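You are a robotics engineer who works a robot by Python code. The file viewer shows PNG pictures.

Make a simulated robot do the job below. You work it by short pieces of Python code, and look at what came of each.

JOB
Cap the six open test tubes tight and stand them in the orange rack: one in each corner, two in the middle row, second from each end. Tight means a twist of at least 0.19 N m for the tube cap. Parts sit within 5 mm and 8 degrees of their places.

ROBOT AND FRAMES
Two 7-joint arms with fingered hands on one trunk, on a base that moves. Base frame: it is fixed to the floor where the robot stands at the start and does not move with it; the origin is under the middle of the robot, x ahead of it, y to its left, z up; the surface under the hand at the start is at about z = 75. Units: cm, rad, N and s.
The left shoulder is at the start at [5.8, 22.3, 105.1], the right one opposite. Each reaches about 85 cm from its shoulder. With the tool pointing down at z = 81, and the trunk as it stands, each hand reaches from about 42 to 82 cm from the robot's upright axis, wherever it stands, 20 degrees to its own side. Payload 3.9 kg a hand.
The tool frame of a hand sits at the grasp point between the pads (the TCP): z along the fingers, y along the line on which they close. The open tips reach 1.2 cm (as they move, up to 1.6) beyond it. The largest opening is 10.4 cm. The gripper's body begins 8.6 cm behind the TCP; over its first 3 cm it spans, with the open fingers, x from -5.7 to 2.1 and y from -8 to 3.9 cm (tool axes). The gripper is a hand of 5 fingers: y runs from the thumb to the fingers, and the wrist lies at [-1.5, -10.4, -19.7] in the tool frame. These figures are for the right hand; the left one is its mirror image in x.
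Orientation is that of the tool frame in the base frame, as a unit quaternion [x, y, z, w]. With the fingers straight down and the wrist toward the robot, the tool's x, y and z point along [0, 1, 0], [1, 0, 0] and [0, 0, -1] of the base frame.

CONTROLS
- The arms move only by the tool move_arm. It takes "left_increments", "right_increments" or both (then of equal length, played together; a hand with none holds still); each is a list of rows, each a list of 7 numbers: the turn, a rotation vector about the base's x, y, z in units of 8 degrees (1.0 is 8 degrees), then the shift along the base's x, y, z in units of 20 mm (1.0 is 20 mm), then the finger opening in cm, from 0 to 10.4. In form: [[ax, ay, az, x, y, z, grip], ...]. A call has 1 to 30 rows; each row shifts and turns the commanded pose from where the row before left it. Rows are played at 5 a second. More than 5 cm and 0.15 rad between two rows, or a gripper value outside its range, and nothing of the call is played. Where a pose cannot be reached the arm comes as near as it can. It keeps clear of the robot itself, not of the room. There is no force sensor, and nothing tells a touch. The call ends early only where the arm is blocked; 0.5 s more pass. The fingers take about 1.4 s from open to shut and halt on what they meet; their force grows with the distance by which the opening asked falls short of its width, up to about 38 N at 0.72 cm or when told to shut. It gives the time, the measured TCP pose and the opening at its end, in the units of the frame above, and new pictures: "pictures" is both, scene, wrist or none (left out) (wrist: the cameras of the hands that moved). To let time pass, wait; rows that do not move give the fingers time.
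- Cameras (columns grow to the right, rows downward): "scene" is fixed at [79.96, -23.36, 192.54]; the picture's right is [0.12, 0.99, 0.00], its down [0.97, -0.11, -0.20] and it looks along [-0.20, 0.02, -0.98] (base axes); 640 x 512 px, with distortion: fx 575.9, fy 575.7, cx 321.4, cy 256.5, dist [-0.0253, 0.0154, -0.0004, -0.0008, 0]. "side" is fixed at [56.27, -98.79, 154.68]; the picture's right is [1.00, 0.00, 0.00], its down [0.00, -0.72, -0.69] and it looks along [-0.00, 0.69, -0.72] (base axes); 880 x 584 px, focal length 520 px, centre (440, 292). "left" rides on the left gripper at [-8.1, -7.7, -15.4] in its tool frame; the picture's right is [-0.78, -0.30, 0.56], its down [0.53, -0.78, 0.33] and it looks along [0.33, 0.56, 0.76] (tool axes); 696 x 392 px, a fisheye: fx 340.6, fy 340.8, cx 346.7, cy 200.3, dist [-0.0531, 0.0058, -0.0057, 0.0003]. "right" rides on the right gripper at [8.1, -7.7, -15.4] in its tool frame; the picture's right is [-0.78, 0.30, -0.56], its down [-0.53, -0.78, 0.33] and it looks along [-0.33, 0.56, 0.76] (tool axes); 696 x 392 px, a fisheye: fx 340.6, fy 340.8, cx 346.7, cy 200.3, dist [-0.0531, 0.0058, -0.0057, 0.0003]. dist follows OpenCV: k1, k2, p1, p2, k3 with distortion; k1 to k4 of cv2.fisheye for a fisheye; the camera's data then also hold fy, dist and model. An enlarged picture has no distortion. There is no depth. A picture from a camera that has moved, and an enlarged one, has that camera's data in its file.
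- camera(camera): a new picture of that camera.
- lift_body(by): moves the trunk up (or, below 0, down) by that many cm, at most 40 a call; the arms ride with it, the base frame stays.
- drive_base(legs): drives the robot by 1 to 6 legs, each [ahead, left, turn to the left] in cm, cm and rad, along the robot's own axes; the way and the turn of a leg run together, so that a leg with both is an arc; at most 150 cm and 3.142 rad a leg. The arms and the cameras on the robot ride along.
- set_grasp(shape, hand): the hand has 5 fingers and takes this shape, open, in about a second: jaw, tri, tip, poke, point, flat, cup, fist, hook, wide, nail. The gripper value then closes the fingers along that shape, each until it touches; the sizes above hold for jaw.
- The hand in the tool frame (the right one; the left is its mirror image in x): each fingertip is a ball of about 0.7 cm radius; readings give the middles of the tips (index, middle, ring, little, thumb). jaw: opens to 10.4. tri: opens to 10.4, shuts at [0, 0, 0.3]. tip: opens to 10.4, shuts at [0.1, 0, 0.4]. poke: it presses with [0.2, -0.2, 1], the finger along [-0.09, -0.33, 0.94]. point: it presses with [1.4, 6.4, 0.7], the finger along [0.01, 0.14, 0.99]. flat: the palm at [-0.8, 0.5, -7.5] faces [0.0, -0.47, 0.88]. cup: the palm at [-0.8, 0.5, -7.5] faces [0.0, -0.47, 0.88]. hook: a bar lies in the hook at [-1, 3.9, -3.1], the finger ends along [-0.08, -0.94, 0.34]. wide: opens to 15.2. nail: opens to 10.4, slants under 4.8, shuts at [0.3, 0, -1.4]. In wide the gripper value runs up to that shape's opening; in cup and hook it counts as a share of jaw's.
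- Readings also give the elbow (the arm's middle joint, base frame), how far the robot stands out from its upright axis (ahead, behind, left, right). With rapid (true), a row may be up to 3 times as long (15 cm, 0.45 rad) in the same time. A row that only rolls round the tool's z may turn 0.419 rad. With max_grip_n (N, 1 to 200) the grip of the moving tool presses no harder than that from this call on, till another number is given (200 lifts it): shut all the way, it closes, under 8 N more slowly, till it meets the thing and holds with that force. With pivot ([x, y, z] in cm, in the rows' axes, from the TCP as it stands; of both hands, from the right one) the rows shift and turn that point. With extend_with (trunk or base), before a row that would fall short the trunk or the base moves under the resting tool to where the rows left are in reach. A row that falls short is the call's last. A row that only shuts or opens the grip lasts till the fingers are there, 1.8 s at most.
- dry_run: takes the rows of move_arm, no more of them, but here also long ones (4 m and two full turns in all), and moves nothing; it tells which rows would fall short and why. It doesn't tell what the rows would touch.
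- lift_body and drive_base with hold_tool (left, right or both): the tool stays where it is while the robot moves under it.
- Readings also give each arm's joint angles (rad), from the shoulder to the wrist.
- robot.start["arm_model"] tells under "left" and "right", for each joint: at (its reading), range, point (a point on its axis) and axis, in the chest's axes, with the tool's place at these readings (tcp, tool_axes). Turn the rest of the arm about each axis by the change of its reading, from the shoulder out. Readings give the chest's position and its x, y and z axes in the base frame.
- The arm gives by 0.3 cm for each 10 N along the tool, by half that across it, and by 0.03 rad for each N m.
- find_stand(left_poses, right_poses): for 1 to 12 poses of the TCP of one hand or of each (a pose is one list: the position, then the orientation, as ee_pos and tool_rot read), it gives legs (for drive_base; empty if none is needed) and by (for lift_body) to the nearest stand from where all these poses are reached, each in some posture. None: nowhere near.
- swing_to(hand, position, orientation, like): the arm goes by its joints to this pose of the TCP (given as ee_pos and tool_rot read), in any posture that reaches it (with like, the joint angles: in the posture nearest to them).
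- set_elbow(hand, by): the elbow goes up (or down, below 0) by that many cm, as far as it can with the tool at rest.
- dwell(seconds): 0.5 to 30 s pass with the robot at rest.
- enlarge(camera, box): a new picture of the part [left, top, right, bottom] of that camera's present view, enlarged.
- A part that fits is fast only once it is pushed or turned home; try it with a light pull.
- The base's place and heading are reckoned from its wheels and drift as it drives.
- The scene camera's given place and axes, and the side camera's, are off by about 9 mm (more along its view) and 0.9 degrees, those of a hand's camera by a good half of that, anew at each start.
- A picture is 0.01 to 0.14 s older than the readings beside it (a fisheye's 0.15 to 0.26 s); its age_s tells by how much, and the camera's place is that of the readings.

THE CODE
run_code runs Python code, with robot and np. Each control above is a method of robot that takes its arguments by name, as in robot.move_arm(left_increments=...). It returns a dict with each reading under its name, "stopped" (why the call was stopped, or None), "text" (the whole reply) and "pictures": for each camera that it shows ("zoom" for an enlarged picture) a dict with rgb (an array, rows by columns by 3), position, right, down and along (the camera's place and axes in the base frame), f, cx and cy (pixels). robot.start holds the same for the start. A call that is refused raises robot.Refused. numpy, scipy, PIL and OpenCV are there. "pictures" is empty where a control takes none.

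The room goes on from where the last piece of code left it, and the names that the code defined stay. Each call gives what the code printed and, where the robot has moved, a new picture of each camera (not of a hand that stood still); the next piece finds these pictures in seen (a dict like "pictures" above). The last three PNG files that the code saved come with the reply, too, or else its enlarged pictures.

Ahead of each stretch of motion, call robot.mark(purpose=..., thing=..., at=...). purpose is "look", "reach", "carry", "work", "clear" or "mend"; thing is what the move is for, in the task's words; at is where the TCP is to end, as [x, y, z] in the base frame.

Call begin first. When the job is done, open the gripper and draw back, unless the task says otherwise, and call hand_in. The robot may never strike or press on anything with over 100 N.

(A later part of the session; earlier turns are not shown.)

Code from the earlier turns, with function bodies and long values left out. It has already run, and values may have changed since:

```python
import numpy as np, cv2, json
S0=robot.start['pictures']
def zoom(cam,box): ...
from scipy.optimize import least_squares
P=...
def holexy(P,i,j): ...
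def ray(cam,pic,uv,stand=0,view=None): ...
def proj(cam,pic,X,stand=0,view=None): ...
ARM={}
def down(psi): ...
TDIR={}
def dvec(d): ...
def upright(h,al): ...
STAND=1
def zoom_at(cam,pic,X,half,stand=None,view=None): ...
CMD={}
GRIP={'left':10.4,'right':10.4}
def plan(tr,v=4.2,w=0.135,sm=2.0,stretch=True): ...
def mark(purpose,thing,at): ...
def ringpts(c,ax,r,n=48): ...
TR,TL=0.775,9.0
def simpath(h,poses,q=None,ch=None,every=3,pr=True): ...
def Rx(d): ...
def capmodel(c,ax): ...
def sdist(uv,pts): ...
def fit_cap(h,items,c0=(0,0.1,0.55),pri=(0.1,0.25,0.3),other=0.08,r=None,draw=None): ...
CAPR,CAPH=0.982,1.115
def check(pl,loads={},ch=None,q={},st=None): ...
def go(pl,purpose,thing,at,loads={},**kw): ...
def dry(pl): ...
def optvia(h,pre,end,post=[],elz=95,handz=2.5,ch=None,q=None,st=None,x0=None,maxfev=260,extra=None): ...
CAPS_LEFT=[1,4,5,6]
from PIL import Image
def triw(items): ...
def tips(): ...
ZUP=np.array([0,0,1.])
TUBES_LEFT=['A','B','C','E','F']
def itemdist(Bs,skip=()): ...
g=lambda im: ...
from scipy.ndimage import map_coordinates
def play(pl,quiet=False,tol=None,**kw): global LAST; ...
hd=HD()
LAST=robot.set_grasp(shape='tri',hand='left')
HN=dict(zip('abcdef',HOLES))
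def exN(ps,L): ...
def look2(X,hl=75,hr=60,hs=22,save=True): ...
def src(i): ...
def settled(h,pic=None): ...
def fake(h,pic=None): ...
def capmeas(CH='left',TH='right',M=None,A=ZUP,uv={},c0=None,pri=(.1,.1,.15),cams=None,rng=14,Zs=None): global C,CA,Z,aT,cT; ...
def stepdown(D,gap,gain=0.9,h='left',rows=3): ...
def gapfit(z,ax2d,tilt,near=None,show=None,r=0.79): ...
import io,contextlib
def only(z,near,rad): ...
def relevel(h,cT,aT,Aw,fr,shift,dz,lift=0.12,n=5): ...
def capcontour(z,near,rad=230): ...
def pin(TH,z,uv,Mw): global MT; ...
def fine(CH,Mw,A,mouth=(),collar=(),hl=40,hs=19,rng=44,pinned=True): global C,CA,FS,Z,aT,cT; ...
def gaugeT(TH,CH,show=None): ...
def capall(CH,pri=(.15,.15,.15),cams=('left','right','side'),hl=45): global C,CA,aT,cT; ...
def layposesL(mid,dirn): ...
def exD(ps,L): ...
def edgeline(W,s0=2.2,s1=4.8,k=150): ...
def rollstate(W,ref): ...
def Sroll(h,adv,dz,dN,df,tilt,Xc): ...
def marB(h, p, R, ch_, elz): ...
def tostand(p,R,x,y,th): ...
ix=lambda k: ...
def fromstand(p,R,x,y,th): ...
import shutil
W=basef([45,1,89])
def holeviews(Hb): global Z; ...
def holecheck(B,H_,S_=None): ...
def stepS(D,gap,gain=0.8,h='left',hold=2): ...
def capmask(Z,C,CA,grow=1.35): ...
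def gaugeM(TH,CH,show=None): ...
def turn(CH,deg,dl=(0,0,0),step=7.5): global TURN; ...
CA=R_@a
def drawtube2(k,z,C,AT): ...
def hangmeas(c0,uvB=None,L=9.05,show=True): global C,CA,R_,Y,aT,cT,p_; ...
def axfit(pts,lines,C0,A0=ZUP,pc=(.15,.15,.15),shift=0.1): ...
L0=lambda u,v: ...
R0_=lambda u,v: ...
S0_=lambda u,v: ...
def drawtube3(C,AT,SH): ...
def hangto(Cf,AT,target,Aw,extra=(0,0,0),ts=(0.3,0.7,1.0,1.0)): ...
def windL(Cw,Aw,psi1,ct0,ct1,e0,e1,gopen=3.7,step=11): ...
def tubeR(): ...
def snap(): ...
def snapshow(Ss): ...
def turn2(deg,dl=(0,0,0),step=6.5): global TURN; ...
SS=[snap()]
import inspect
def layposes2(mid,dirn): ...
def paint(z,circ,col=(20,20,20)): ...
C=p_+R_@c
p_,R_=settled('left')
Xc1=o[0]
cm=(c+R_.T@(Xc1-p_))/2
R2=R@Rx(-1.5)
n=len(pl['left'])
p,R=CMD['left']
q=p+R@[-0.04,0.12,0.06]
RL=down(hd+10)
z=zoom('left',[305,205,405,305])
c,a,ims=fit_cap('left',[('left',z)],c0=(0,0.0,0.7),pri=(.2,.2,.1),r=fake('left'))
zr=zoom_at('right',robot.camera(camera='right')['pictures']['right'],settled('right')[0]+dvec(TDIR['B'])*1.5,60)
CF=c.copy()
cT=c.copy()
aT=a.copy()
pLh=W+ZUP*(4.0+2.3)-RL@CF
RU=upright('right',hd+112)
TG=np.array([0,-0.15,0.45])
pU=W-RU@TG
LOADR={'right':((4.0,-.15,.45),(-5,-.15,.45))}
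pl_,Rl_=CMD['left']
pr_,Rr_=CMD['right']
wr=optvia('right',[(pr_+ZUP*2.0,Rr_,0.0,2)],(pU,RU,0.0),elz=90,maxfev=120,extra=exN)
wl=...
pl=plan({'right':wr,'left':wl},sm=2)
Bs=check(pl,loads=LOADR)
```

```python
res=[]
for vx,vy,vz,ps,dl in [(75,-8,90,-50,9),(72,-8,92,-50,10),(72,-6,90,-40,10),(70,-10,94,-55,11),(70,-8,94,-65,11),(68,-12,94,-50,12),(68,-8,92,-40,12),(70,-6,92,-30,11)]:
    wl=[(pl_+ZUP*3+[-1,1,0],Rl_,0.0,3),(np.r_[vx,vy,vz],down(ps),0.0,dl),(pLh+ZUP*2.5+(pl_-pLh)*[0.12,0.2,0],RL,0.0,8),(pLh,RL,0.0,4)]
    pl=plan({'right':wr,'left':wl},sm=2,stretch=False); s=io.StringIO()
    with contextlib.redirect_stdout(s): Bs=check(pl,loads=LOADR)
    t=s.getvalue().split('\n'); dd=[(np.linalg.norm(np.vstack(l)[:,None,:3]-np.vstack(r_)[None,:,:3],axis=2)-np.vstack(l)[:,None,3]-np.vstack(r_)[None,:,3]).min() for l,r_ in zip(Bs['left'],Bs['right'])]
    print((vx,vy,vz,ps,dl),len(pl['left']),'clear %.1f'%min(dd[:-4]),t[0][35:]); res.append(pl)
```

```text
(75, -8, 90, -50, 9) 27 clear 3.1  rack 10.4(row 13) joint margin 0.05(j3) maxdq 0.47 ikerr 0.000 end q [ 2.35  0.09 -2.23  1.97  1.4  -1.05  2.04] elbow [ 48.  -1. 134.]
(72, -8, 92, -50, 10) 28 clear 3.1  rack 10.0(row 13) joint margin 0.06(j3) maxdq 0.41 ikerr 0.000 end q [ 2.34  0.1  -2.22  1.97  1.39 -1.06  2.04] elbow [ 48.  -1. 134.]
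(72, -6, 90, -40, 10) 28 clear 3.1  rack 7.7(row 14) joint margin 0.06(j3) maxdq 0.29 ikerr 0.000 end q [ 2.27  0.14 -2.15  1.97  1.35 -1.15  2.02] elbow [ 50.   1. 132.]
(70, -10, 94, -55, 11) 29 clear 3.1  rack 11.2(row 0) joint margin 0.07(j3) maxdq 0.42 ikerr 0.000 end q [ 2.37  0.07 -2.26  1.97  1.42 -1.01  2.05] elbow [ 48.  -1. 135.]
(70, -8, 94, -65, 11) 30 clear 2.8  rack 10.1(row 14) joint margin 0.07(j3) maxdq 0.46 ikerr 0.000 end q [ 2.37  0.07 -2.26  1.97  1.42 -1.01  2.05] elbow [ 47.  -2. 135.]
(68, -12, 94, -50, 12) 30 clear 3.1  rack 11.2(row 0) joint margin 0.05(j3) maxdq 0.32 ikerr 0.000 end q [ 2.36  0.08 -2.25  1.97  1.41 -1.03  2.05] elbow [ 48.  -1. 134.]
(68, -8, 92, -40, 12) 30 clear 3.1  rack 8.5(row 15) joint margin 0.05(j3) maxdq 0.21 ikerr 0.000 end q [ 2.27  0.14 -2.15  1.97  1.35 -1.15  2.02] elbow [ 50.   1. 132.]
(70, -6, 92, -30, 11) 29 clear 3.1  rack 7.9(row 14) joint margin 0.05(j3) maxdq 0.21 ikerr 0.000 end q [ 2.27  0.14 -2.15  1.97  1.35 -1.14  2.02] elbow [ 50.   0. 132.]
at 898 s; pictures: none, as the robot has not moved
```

```python
L=simpath('left',res[6]['left'],every=2); print(ARM['left']['lo'],ARM['left']['hi'],LAST['left_joint angles'])
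```

```text
left 0 [ 1.48  0.28 -2.01  0.59  2.29 -0.57 -0.62] el [ 55.   4. 108.] err 0.000 dq 0.03
left 2 [ 1.52  0.32 -2.04  0.67  2.28 -0.55 -0.57] el [ 55.   5. 109.] err 0.000 dq 0.06
left 4 [ 1.6   0.39 -2.1   0.83  2.24 -0.51 -0.46] el [ 55.   8. 111.] err 0.000 dq 0.09
left 6 [ 1.74  0.47 -2.25  1.1   2.17 -0.41 -0.27] el [ 54.  10. 115.] err 0.000 dq 0.13
left 8 [ 1.9   0.52 -2.4   1.32  2.09 -0.32 -0.09] el [ 53.  12. 120.] err 0.000 dq 0.11
left 10 [ 2.04  0.55 -2.51  1.5   1.95 -0.27  0.13] el [ 52.  14. 123.] err 0.000 dq 0.13
left 12 [ 2.12  0.64 -2.51  1.67  1.67 -0.31  0.41] el [ 50.  16. 125.] err 0.000 dq 0.13
left 14 [ 2.21  0.72 -2.51  1.82  1.5  -0.37  0.58] el [ 48.  19. 126.] err 0.000 dq 0.07
left 16 [ 2.29  0.78 -2.51  1.95  1.37 -0.45  0.75] el [ 46.  20. 127.] err 0.000 dq 0.12
left 18 [ 2.29  0.7  -2.42  2.03  1.19 -0.63  1.17] el [ 47.  18. 128.] err 0.000 dq 0.21
left 20 [ 2.28  0.56 -2.32  2.05  1.17 -0.81  1.48] el [ 48.  14. 130.] err 0.000 dq 0.14
left 22 [ 2.29  0.4  -2.24  2.01  1.26 -0.98  1.71] el [ 49.   9. 131.] err 0.000 dq 0.10
left 24 [ 2.3   0.25 -2.17  1.94  1.37 -1.11  1.86] el [ 49.   4. 133.] err 0.000 dq 0.07
left 26 [ 2.29  0.19 -2.16  1.95  1.37 -1.13  1.95] el [ 49.   2. 132.] err 0.000 dq 0.04
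left 28 [ 2.27  0.15 -2.15  1.97  1.35 -1.14  2.01] el [ 50.   1. 132.] err 0.000 dq 0.03
left 29 [ 2.27  0.14 -2.15  1.97  1.35 -1.15  2.02] el [ 50.   1. 132.] err 0.000 dq 0.01
[-1.15 -0.4  -2.57  0.03 -2.86 -2.01 -3.  ] [2.97 2.57 2.57 2.51 2.86 2.01 3.  ] [1.491, 0.293, -2.021, 0.618, 2.286, -0.562, -0.599]
at 898 s; pictures: none, as the robot has not moved
```

```python
pl=res[2]; d=dry(pl)
go(pl,'carry','test tube and its cap',pLh); tips(); print(LAST['right_joint angles'],LAST['left_joint angles'])
pr_,Rr_=settled('right'); M=pr_+Rr_@(TG+[4,0,0]); A=Rr_[:,0]; print(M,np.degrees(A[:2]))
Z=look2(M+ZUP*0.8,hl=70,hr=70,hs=16)
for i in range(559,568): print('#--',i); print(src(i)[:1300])
```

```text
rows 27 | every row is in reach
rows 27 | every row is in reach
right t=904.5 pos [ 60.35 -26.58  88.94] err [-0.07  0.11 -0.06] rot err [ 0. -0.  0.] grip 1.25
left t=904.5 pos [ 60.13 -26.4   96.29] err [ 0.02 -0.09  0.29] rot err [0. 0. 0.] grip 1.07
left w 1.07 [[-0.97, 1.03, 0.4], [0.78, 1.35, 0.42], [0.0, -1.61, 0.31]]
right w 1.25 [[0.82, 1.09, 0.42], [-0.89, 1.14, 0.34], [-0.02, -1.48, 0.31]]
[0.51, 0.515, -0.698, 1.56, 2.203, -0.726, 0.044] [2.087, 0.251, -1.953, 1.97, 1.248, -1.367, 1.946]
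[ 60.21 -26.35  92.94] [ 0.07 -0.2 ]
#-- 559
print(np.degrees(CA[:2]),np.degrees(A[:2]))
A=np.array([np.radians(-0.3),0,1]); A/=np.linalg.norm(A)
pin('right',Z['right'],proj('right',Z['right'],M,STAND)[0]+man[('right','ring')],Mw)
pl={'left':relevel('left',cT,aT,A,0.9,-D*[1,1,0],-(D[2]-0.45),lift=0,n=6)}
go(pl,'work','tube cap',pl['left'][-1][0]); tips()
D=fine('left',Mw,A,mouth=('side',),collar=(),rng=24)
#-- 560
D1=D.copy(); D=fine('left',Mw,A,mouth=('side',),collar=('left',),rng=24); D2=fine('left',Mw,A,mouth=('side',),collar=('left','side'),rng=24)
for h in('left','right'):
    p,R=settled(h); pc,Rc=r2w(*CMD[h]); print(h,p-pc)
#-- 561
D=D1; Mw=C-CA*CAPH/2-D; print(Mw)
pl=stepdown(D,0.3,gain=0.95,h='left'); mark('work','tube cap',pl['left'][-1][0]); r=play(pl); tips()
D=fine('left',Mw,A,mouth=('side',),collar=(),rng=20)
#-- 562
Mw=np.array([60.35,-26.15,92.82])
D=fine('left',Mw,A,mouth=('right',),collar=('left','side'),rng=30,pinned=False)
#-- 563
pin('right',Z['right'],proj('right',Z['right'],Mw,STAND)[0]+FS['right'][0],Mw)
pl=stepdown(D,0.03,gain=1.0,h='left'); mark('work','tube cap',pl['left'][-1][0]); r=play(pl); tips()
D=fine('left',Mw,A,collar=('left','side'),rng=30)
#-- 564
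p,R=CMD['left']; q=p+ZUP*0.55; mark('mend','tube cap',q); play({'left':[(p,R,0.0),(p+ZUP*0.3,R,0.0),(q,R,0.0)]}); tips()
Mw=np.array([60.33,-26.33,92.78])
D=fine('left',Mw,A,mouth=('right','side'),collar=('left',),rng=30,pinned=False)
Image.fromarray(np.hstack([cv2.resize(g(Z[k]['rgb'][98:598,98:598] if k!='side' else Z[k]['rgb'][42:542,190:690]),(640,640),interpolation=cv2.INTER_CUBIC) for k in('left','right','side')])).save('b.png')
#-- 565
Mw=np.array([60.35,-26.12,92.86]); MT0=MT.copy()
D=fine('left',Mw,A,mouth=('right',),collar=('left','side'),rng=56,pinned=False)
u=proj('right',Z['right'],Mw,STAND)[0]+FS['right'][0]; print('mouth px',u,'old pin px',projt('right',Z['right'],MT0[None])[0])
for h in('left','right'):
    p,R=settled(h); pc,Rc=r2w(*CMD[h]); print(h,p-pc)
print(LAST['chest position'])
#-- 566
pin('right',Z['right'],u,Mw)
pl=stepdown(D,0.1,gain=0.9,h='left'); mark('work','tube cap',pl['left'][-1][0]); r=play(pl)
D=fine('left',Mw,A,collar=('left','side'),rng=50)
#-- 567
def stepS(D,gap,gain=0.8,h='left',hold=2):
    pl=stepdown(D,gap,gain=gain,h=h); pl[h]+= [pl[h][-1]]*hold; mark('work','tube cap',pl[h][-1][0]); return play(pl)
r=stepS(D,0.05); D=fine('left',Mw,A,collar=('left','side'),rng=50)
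at 904 s; pictures: scene, right, left, side, a.png, b.png
```

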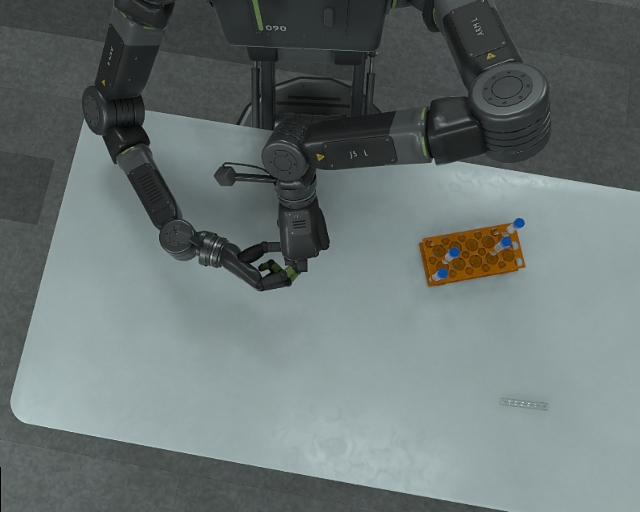

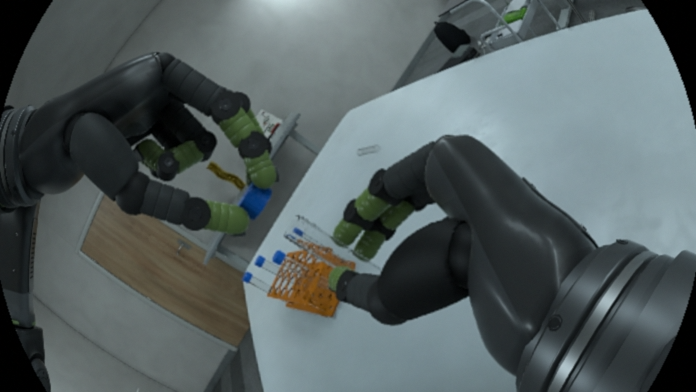

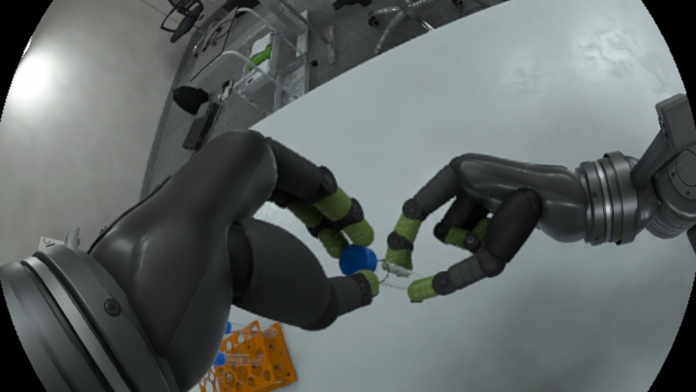

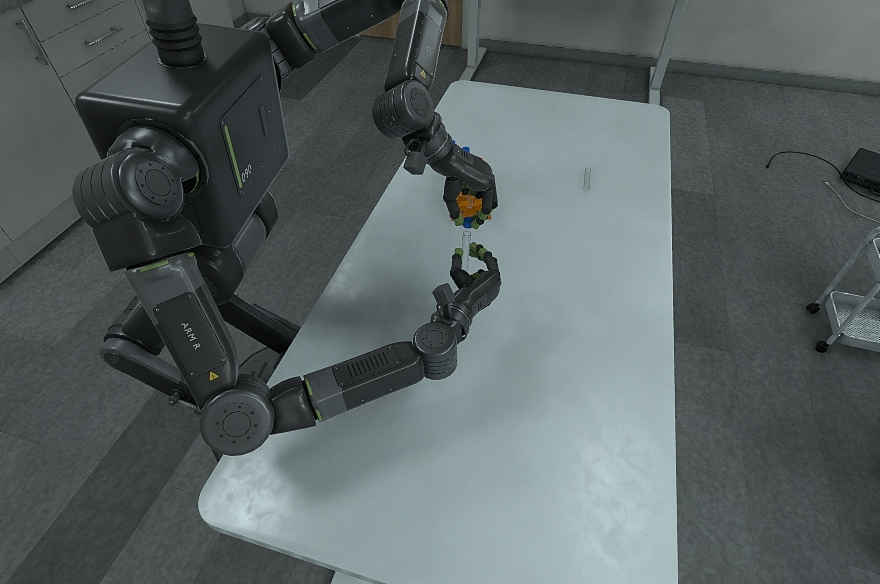

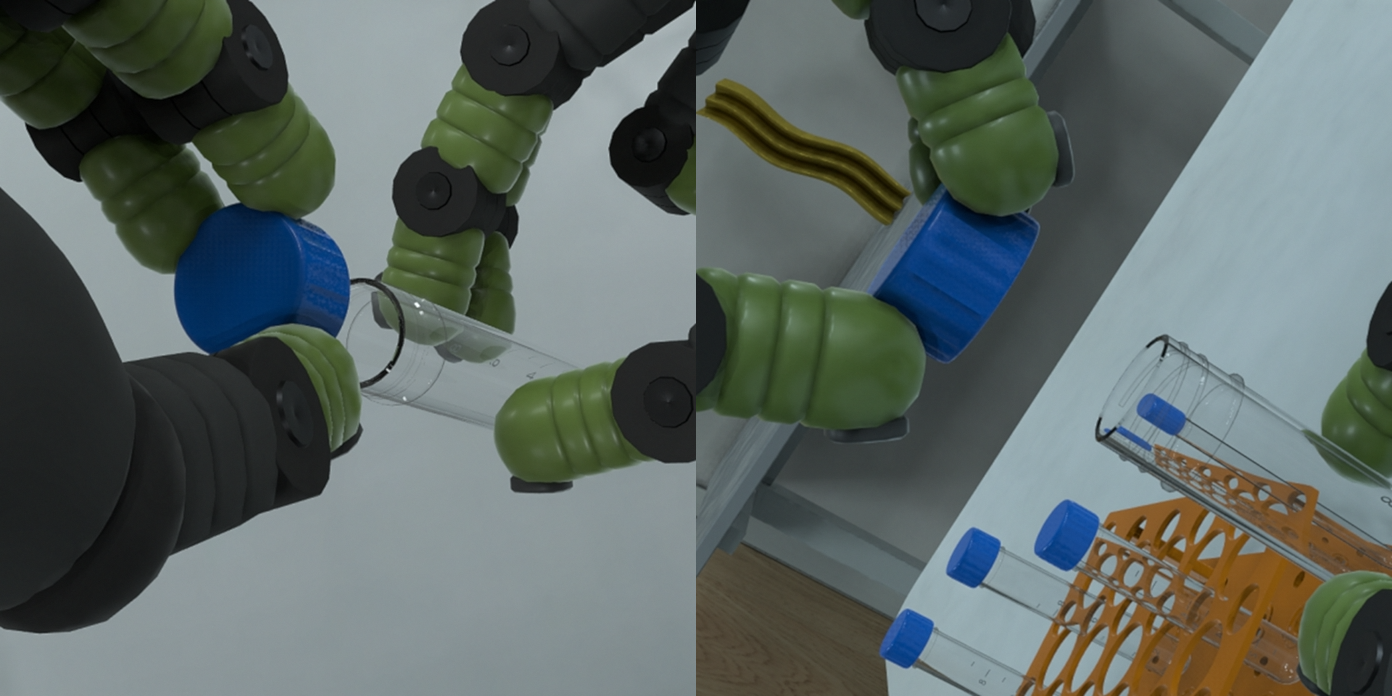

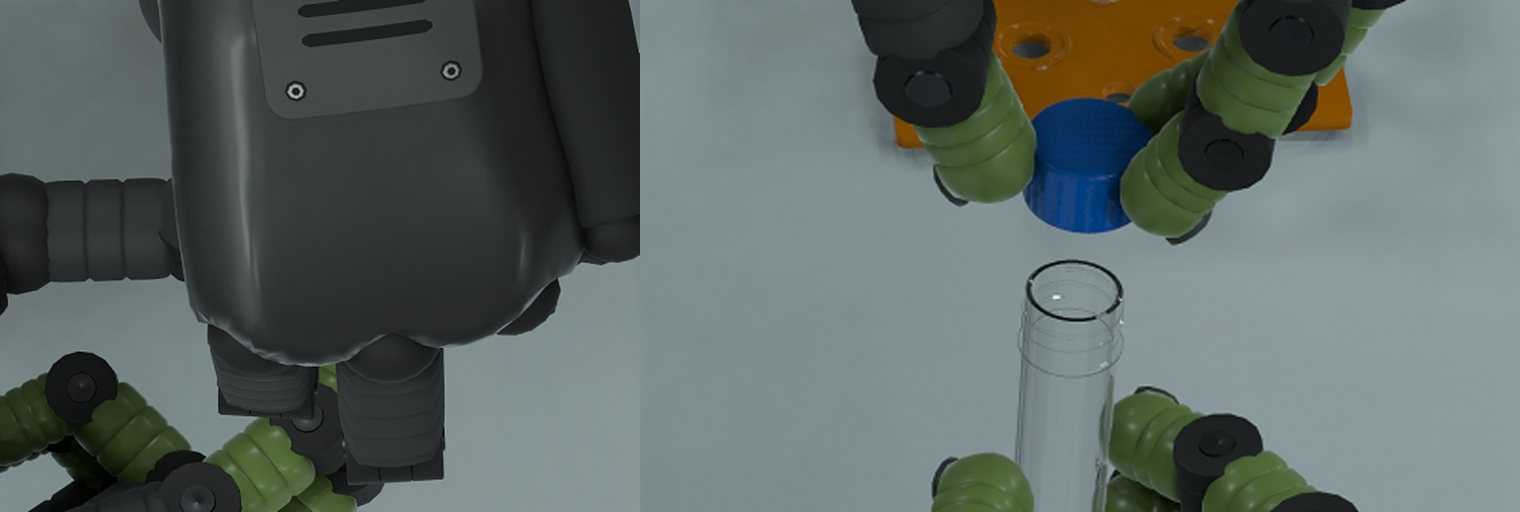

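```python
picR=robot.camera(camera='right')['pictures']['right']; sh=[]; GZ={}
for nm in 'bcde':
    X=np.r_[holexy(P,*HN[nm])+[0.05,0.15],85.05]; print(nm,X.round(1),proj('right',Z['right'],X,STAND)[0].round(0))
for nm,px in(('near',(1066-696,535)),('d',(973-696,557)),('e',(907-696,638))):
    o,d=ray('right',Z['right'],px,STAND); X=o+d*((85.05-o[2])/d[2]); print(nm,X.round(1),np.linalg.norm(X-o).round(1))
    for hl in(20,14):
        z=zoom_at('right',picR,X-ZUP*0.4,hl); u=proj('right',z,np.array([X,X-ZUP]),STAND); ax_=(u[1]-u[0]); r_=np.linalg.norm(ax_); ax_/=r_
        z2=only(z,u[0],r_*1.45); gapfit(z2 if False else z,ax_,12,near=u[0],show=sh if hl==14 else None,r=0.855); GZ[nm,hl]=(z,u)
Image.fromarray(np.hstack(sh)).save('b.png'); Image.fromarray(np.hstack([g(GZ[nm,14][0]['rgb'])[48:648,48:648] for nm in('near','d','e')])).save('a.png')
```

```text
b [66.   0.9 85. ] [448. 426.]
c [62.3  4.1 85. ] [360. 533.]
d [61.6 14.3 85. ] [272. 551.]
e [57.9 17.5 85. ] [204. 637.]
near [62.3  2.9 85. ] 49.1
collar line 0.828 below cap centre; tilt 16 cost 3 score 98
collar line 1.028 below cap centre; tilt 16 cost 3 score 96
d [61.4 13.1 85. ] 58.9
collar line 1.176 below cap centre; tilt -13 cost 4 score 142
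collar line 1.168 below cap centre; tilt -13 cost 4 score 140
e [58.  16.2 85. ] 61.7
collar line 1.160 below cap centre; tilt -12 cost 3 score 121
collar line 1.168 below cap centre; tilt -12 cost 3 score 150
at 904 s; pictures: b.png, a.png
```

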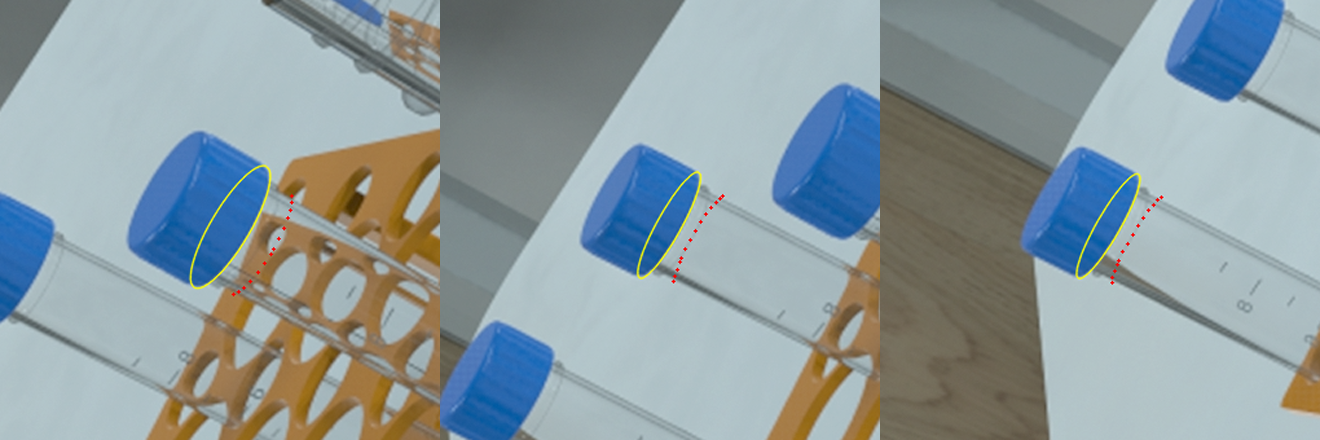

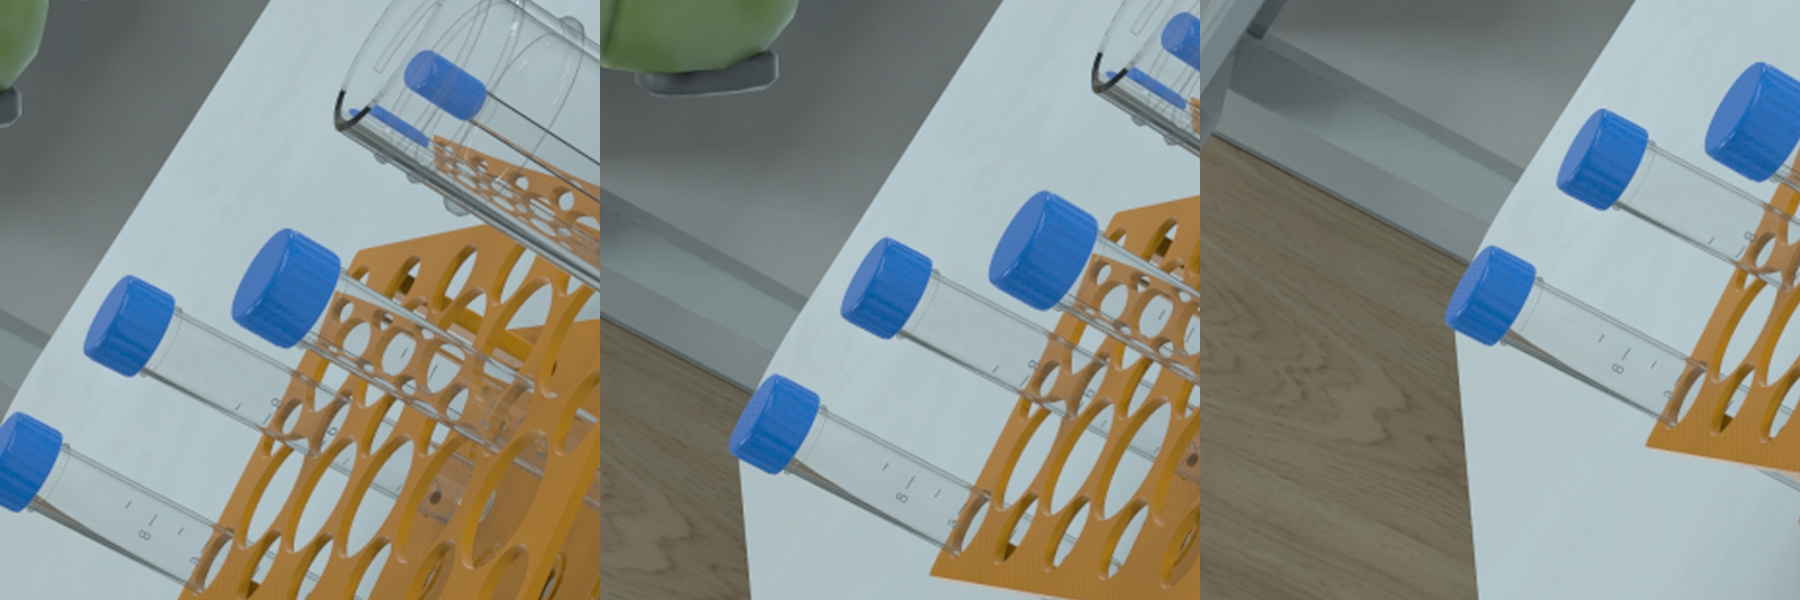

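```python
def gap2(cam,z,X0,arc=50,plot=None,nm=''):
    """upright tube near X0 (cap centre): fit the cap's outline with a fixed axis, then profiles down the front arc"""
    u0=proj(cam,z,np.array([X0,X0+ZUP]),STAND); o,d=ray(cam,z,u0[0],STAND); d=d/np.linalg.norm(d); e1=np.cross(d,ZUP); e1/=np.linalg.norm(e1); fr_=np.cross(e1,ZUP); fr_*=-np.sign(fr_@d); e2=np.cross(e1,d)
    pts,fr=capcontour(z,u0[0],60)
    def F(x): dd=sdist(proj(cam,z,capmodel(X0+e1*x[0]+e2*x[1]+d*x[2]*10,ZUP),STAND),pts)+0.5; return np.where(fr,dd,np.maximum(dd,0))/1.5
    s=least_squares(F,np.zeros(3),loss='soft_l1'); X=X0+e1*s.x[0]+e2*s.x[1]+d*s.x[2]*10; th=np.radians(np.linspace(-arc,arc,61)); dirs=np.cos(th)[:,None]*fr_+np.sin(th)[:,None]*e1
    im=z['rgb'].astype(float); ds=np.arange(0.3,1.15,0.002)
    def prof(I,r): return np.array([np.mean(map_coordinates(I,proj(cam,z,X-ZUP*t+dirs*r,STAND)[:,::-1].T,order=1)) for t in ds])
    pe=prof(im[...,0],CAPR); a_,b_=pe[(ds>0.36)&(ds<0.44)].mean(),pe[(ds>0.64)&(ds<0.70)].mean(); m=(ds>0.45)&(ds<0.66); de=np.interp(0.5,np.maximum.accumulate((pe[m]-a_)/(b_-a_)),ds[m])
    pl_=prof(im.mean(2),0.855); m=(ds>0.75)&(ds<0.9); from scipy.ndimage import gaussian_filter1d as gf; hp=gf(pl_,3)-gf(pl_,22); i=np.where(m)[0][np.argmin(hp[m])]
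    w=np.maximum(-hp[i-18:i+19],0)**2; dl=(ds[i-18:i+19]*w).sum()/w.sum()
    print(nm,cam,'edge %.3f line %.3f gap %.3f (contrast %.1f, depth shift %.1f)'%(de,dl,dl-de,-hp[i],s.x[2]*10))
    if plot is not None: plot.append((ds-de,pl_,nm))
    return dl-de
PP=[]
for nm in 'de':
    z,u=GZ[nm,14]; o,d=ray('right',z,u[0],STAND); X=o+d*np.linalg.norm(np.r_[holexy(P,*HN[nm]),85.05]-o); gap2('right',z,X,plot=PP,nm=nm); gap2('right',z,X,arc=25,nm=nm)
for nm in 'bcde':
    X=np.r_[holexy(P,*HN[nm])+[0.05,0.15],85.05]; GZ[nm,'s']=zoom_at('side',S0['side'],X,12)
Image.fromarray(np.hstack([g(GZ[nm,'s']['rgb'])[92:492,240:640] for nm in 'bcde'])).save('a.png')
img=np.full((400,900,3),255,np.uint8)
for (x,y,nm),col in zip(PP,[(255,0,0),(0,0,255)]):
    pts=np.c_[(x+0.1)*1400,380-(y-y[-60:].mean()+25)*9].astype(np.int32); cv2.polylines(img,[pts],False,col,1)
Image.fromarray(img).save('b.png')
```

```text
d right edge 0.556 line 0.825 gap 0.269 (contrast 4.8, depth shift -0.3)
d right edge 0.559 line 0.828 gap 0.269 (contrast 5.0, depth shift -0.3)
e right edge 0.554 line 0.832 gap 0.278 (contrast 4.6, depth shift -0.5)
e right edge 0.557 line 0.835 gap 0.278 (contrast 5.2, depth shift -0.5)
at 904 s; pictures: a.png, b.png
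```

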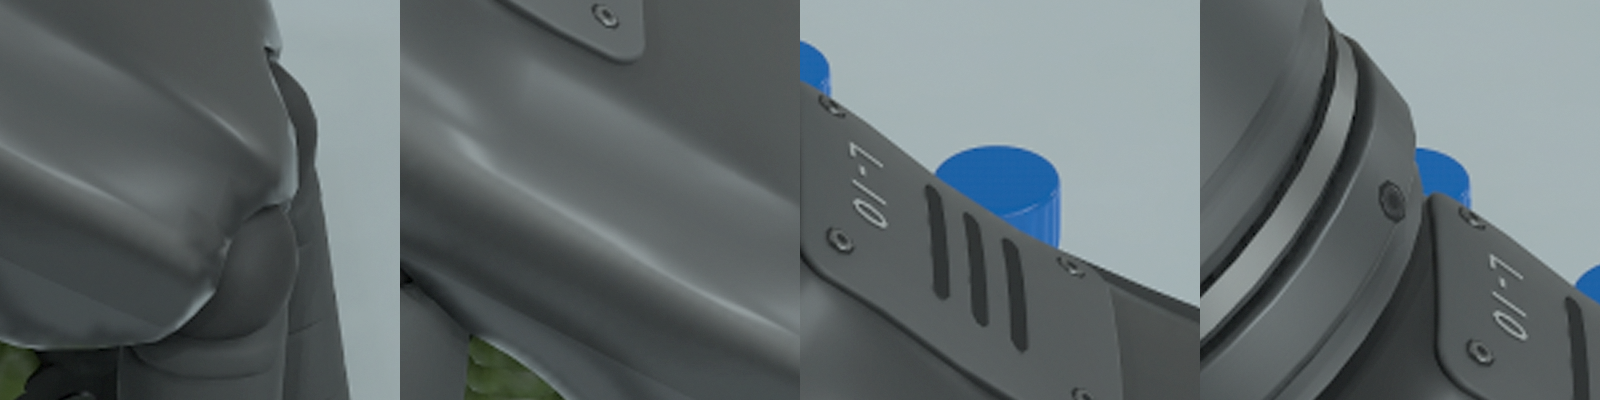

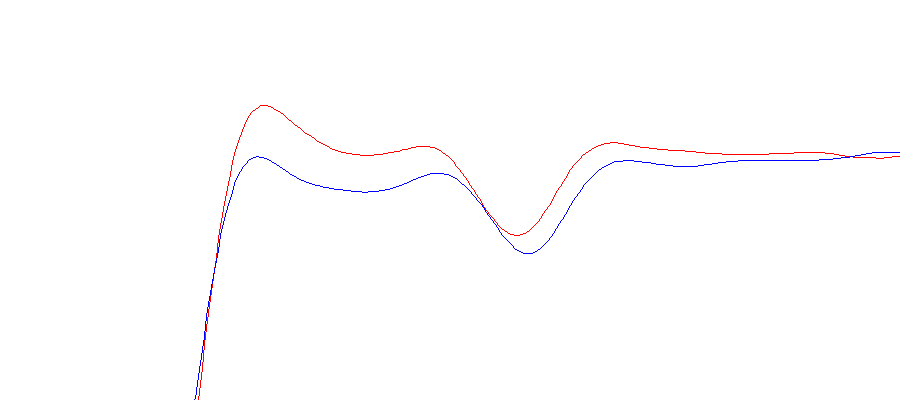

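```python
p_,R_=settled('left'); Zm=capmask(Z,p_+R_@cT,R_@aT,1.6)
uv={'left':(357,335),'right':(1133-696,388),'side':(1075-640,291+36)}
D,man=capmeas('left','right',M,A,uv,Zs=Zm); print(man); shutil.copy('a.png','b.png')
Mw=C-CA*CAPH/2-D; Mt=triw([(k,Z[k],uv[k]) for k in uv]); print('mouth',Mw,'tri',Mt)
Y={k:zoom_at(k,robot.camera(camera=k)['pictures'][k],Mw-ZUP*4.2,75) for k in('left','right')}; Y['side']=zoom_at('side',S0['side'],Mw-ZUP*4.4,28); ims=[]
for k in('left','right','side'):
    im=g(Y[k]['rgb'].copy()); s=man[(k,'ring')]*Y[k]['f']/Z[k]['f']
    for q in proj(k,Y[k],np.vstack([ringpts(M-A*t,A,TR,24) for t in(0,2.5,5.5,TL)]),STAND)+s: cv2.circle(im,tuple(np.round(q).astype(int)),1,(255,0,0),-1)
    ims.append(im[56:640] if k!='side' else im[:,148:732])
Image.fromarray(np.hstack(ims)).save('a.png')
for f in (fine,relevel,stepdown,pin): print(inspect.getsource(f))
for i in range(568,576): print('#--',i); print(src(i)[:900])
```

```text
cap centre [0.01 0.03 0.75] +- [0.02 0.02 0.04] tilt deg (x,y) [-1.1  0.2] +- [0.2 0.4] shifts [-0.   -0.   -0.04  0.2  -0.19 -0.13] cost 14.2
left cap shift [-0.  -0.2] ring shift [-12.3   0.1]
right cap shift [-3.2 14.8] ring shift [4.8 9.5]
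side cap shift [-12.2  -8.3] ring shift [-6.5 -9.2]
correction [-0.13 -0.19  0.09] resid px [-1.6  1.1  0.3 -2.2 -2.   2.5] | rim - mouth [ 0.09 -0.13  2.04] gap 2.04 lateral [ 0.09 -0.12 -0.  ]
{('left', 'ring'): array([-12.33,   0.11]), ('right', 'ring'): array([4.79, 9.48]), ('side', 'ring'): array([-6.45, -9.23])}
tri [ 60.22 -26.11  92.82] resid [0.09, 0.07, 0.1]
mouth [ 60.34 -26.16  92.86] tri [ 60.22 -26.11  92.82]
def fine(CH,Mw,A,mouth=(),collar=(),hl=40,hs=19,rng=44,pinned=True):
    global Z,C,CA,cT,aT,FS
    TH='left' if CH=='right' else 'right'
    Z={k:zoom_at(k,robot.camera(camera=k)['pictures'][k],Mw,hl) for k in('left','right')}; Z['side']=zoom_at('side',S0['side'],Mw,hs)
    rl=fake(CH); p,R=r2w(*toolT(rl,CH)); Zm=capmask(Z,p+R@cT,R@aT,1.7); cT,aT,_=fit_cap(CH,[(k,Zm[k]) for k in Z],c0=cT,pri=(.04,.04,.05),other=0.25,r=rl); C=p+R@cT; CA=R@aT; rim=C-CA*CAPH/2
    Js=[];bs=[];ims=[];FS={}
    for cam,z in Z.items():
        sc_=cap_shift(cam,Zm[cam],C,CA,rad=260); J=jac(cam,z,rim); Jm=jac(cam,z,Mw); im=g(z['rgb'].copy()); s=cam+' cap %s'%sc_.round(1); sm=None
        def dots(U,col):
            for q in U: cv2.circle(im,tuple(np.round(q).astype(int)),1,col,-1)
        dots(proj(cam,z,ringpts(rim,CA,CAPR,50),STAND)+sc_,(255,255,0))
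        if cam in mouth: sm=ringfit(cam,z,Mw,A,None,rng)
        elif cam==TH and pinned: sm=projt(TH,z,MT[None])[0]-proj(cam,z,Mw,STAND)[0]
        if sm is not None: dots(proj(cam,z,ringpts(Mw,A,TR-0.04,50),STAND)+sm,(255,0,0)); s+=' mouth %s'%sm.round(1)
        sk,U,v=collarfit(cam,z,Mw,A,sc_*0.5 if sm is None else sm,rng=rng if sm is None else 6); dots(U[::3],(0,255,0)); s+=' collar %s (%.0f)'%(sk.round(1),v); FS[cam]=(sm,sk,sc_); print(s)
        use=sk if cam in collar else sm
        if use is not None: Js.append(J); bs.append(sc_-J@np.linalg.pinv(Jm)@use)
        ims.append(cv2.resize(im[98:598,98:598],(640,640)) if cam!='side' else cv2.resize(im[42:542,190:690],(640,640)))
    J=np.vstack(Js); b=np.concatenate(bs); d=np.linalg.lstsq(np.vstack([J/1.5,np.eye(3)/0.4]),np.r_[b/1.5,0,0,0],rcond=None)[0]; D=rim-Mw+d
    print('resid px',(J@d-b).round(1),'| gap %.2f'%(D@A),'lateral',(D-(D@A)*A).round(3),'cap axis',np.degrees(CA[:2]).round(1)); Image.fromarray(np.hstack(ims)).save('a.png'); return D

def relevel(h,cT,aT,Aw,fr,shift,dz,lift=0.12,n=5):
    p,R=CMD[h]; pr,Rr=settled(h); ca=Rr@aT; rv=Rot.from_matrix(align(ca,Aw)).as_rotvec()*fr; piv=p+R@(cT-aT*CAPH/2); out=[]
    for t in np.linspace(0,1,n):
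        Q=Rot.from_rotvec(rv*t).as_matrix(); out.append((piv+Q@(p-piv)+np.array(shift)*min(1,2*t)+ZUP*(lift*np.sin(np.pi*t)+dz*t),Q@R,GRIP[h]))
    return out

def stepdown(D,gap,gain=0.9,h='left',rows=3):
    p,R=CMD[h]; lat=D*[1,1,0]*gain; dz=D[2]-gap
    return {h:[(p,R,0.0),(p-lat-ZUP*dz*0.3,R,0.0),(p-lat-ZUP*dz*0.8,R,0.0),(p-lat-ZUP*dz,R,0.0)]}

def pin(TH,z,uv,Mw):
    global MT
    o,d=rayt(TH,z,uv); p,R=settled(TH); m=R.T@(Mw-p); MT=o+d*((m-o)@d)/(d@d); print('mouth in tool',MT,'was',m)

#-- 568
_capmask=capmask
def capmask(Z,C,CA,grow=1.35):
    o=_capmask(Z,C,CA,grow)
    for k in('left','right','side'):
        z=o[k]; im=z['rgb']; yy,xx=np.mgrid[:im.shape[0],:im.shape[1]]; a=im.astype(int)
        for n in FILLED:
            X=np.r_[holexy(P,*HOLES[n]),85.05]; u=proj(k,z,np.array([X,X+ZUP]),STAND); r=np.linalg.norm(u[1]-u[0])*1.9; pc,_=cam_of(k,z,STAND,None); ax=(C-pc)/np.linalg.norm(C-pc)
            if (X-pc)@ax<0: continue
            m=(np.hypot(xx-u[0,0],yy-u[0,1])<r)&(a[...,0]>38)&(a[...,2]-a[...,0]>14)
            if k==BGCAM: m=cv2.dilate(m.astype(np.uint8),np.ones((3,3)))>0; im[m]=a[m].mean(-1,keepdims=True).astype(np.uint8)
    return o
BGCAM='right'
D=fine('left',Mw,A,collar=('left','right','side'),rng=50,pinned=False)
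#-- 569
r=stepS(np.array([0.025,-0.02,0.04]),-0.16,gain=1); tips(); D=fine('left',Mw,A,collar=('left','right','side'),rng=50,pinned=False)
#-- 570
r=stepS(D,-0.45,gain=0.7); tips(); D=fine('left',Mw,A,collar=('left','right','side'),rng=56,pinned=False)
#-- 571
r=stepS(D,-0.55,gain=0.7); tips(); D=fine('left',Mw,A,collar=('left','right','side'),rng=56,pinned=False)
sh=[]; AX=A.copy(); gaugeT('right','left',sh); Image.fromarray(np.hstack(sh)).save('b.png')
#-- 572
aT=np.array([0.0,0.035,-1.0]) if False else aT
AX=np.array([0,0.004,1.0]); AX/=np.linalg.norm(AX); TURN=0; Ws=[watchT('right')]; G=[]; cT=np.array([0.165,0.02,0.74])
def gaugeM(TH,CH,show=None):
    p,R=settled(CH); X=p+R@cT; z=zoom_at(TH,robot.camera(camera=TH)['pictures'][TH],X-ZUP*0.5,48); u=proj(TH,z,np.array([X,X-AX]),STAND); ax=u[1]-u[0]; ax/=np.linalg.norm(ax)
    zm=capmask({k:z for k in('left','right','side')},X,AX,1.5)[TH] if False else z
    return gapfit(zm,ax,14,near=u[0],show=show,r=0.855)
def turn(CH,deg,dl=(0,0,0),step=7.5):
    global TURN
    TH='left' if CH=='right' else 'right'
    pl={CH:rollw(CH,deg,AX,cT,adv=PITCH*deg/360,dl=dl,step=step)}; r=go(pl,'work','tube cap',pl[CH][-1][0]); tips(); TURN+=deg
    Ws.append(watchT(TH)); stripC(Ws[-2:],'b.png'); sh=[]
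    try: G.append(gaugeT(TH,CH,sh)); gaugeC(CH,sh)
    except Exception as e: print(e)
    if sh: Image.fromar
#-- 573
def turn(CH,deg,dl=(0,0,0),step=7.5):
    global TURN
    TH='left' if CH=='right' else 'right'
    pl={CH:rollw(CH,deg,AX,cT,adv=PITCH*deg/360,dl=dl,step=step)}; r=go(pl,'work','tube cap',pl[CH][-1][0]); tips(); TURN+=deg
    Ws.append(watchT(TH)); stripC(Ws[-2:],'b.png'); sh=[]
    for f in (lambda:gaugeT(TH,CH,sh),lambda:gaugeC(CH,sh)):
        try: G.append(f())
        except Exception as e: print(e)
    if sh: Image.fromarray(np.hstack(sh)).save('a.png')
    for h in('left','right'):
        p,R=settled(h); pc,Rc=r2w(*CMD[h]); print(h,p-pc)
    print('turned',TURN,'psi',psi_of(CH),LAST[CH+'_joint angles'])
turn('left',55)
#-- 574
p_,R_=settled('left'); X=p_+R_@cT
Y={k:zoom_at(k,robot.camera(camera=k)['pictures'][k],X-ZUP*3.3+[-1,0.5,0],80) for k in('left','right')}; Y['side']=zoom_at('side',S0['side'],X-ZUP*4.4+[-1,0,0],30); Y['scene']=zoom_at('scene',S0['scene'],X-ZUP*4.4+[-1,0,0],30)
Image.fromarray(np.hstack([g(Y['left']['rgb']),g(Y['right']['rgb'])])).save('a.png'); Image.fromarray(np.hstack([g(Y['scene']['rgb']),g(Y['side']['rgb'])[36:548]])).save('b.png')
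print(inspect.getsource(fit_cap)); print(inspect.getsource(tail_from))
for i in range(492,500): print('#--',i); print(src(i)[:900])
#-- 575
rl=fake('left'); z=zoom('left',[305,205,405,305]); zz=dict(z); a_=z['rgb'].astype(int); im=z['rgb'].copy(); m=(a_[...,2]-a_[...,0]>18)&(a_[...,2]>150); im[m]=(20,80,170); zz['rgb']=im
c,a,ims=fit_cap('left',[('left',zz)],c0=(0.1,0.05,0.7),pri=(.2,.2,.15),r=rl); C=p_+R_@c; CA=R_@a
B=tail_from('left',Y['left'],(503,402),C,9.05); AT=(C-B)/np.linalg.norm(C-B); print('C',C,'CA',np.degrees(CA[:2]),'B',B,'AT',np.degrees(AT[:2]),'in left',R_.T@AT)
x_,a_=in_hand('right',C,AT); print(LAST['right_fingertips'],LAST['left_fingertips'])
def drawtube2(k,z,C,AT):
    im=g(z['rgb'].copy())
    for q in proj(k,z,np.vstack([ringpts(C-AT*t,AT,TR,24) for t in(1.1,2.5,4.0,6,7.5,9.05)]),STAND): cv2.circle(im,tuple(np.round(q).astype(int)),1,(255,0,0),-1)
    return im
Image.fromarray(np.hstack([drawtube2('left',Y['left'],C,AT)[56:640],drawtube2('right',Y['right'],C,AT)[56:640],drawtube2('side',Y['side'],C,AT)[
at 904 s; pictures: b.png, a.png
```

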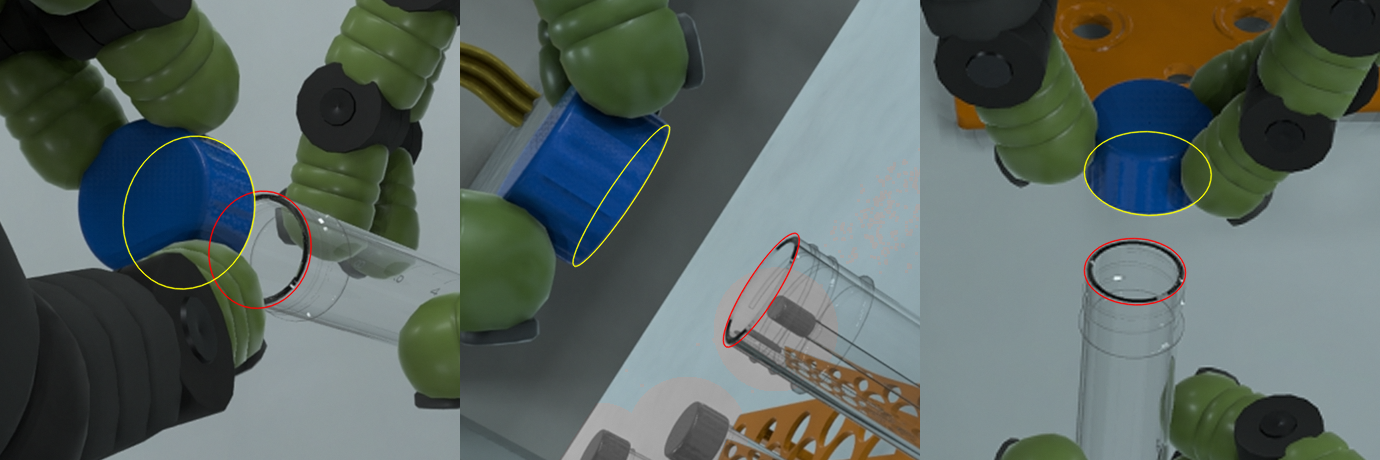

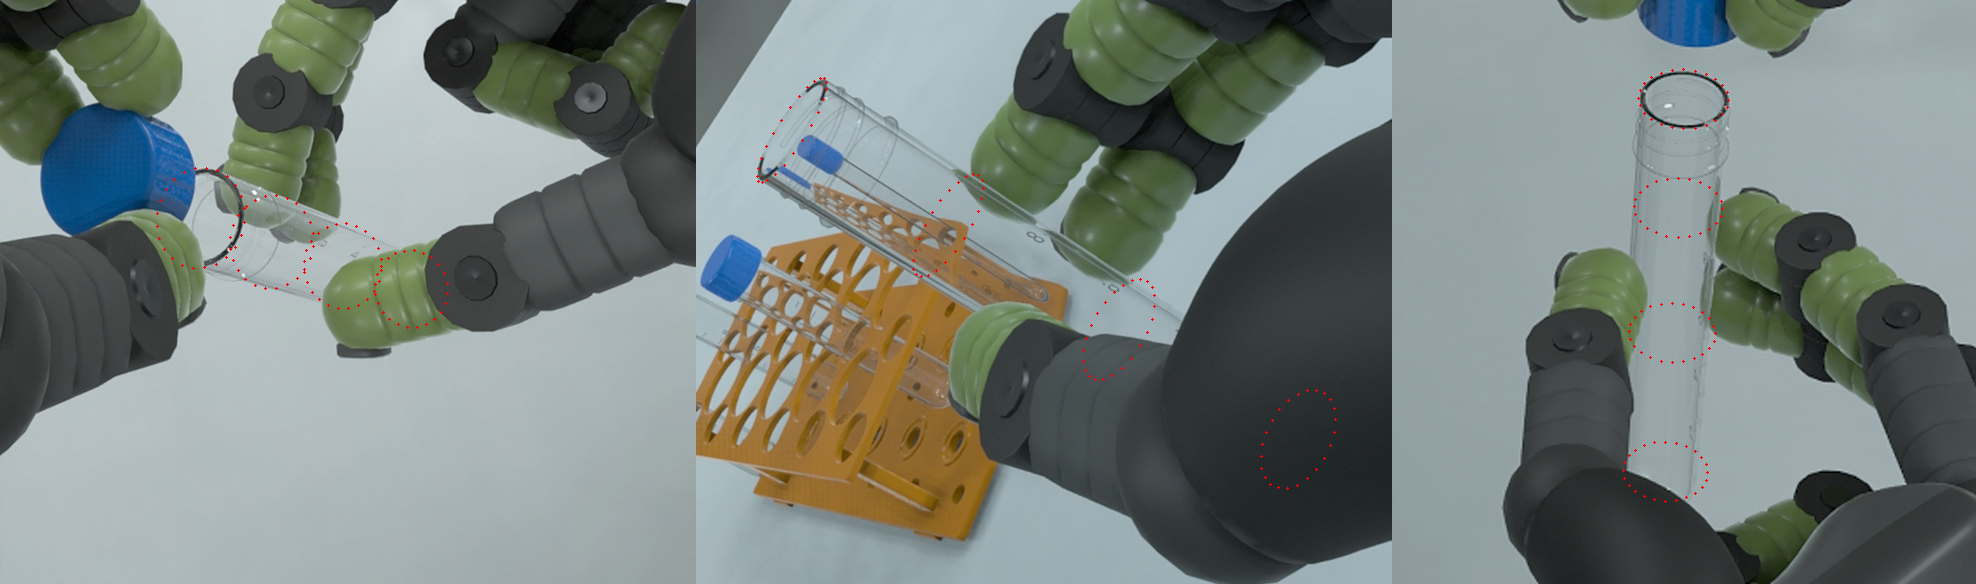

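```python
A=np.array([np.radians(1.0),np.radians(-0.2),1]); A/=np.linalg.norm(A); print(np.degrees(CA[:2]),np.degrees(A[:2]))
Mw=(Mw+Mt)/2; lat=D-(D@A)*A
L_=relevel('left',cT,aT,A,0.9,-lat*[1,1,0]-A*[1,1,0]*(D[2]-0.4),-(D[2]-0.4),lift=0,n=6); pl={'left':L_+[L_[-1]]*2}
go(pl,'work','tube cap',pl['left'][-1][0]); tips()
D=fine('left',Mw,A,mouth=('right','side'),collar=('left',),rng=40,pinned=False)
T0=tubeR(); Image.fromarray(np.hstack([g(SS[0]['R']['rgb']),g(T0['rgb'])])).save('b.png')
```

```text
[ 0.4  -1.36] [ 1.  -0.2]
rows 7 | every row is in reach
left t=906.1 pos [ 60.22 -26.15  94.48] err [0.18 0.01 0.11] rot err [ 0.01 -0.    0.  ] grip 1.07
left w 1.07 [[-0.97, 1.03, 0.4], [0.78, 1.35, 0.42], [0.0, -1.61, 0.31]]
right w 1.25 [[0.82, 1.09, 0.42], [-0.89, 1.14, 0.34], [-0.02, -1.48, 0.31]]
cap centre [0.   0.03 0.73] +- [0.01 0.01 0.02] tilt deg (x,y) [-0.3  0.9] +- [0.1 0.2] shifts [-0.    0.    0.02  0.02 -0.07 -0.12] cost 22.4
left cap [-0.  -0.2] collar [10.   5.4] (236)
right cap [1.8 2.1] mouth [ 2.5 11.5] collar [ 5.5 15.5] (289)
side cap [ -5.7 -10.6] mouth [-12.   -4.5] collar [-10.5  -5. ] (315)
resid px [-0.5 -0.  -0.3 -0.2 -0.3  1.2] | gap 0.41 lateral [ 0.05  0.04 -0.  ] cap axis [1.3 0.3]
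at 906 s; pictures: scene, left, side, a.png, b.png
```

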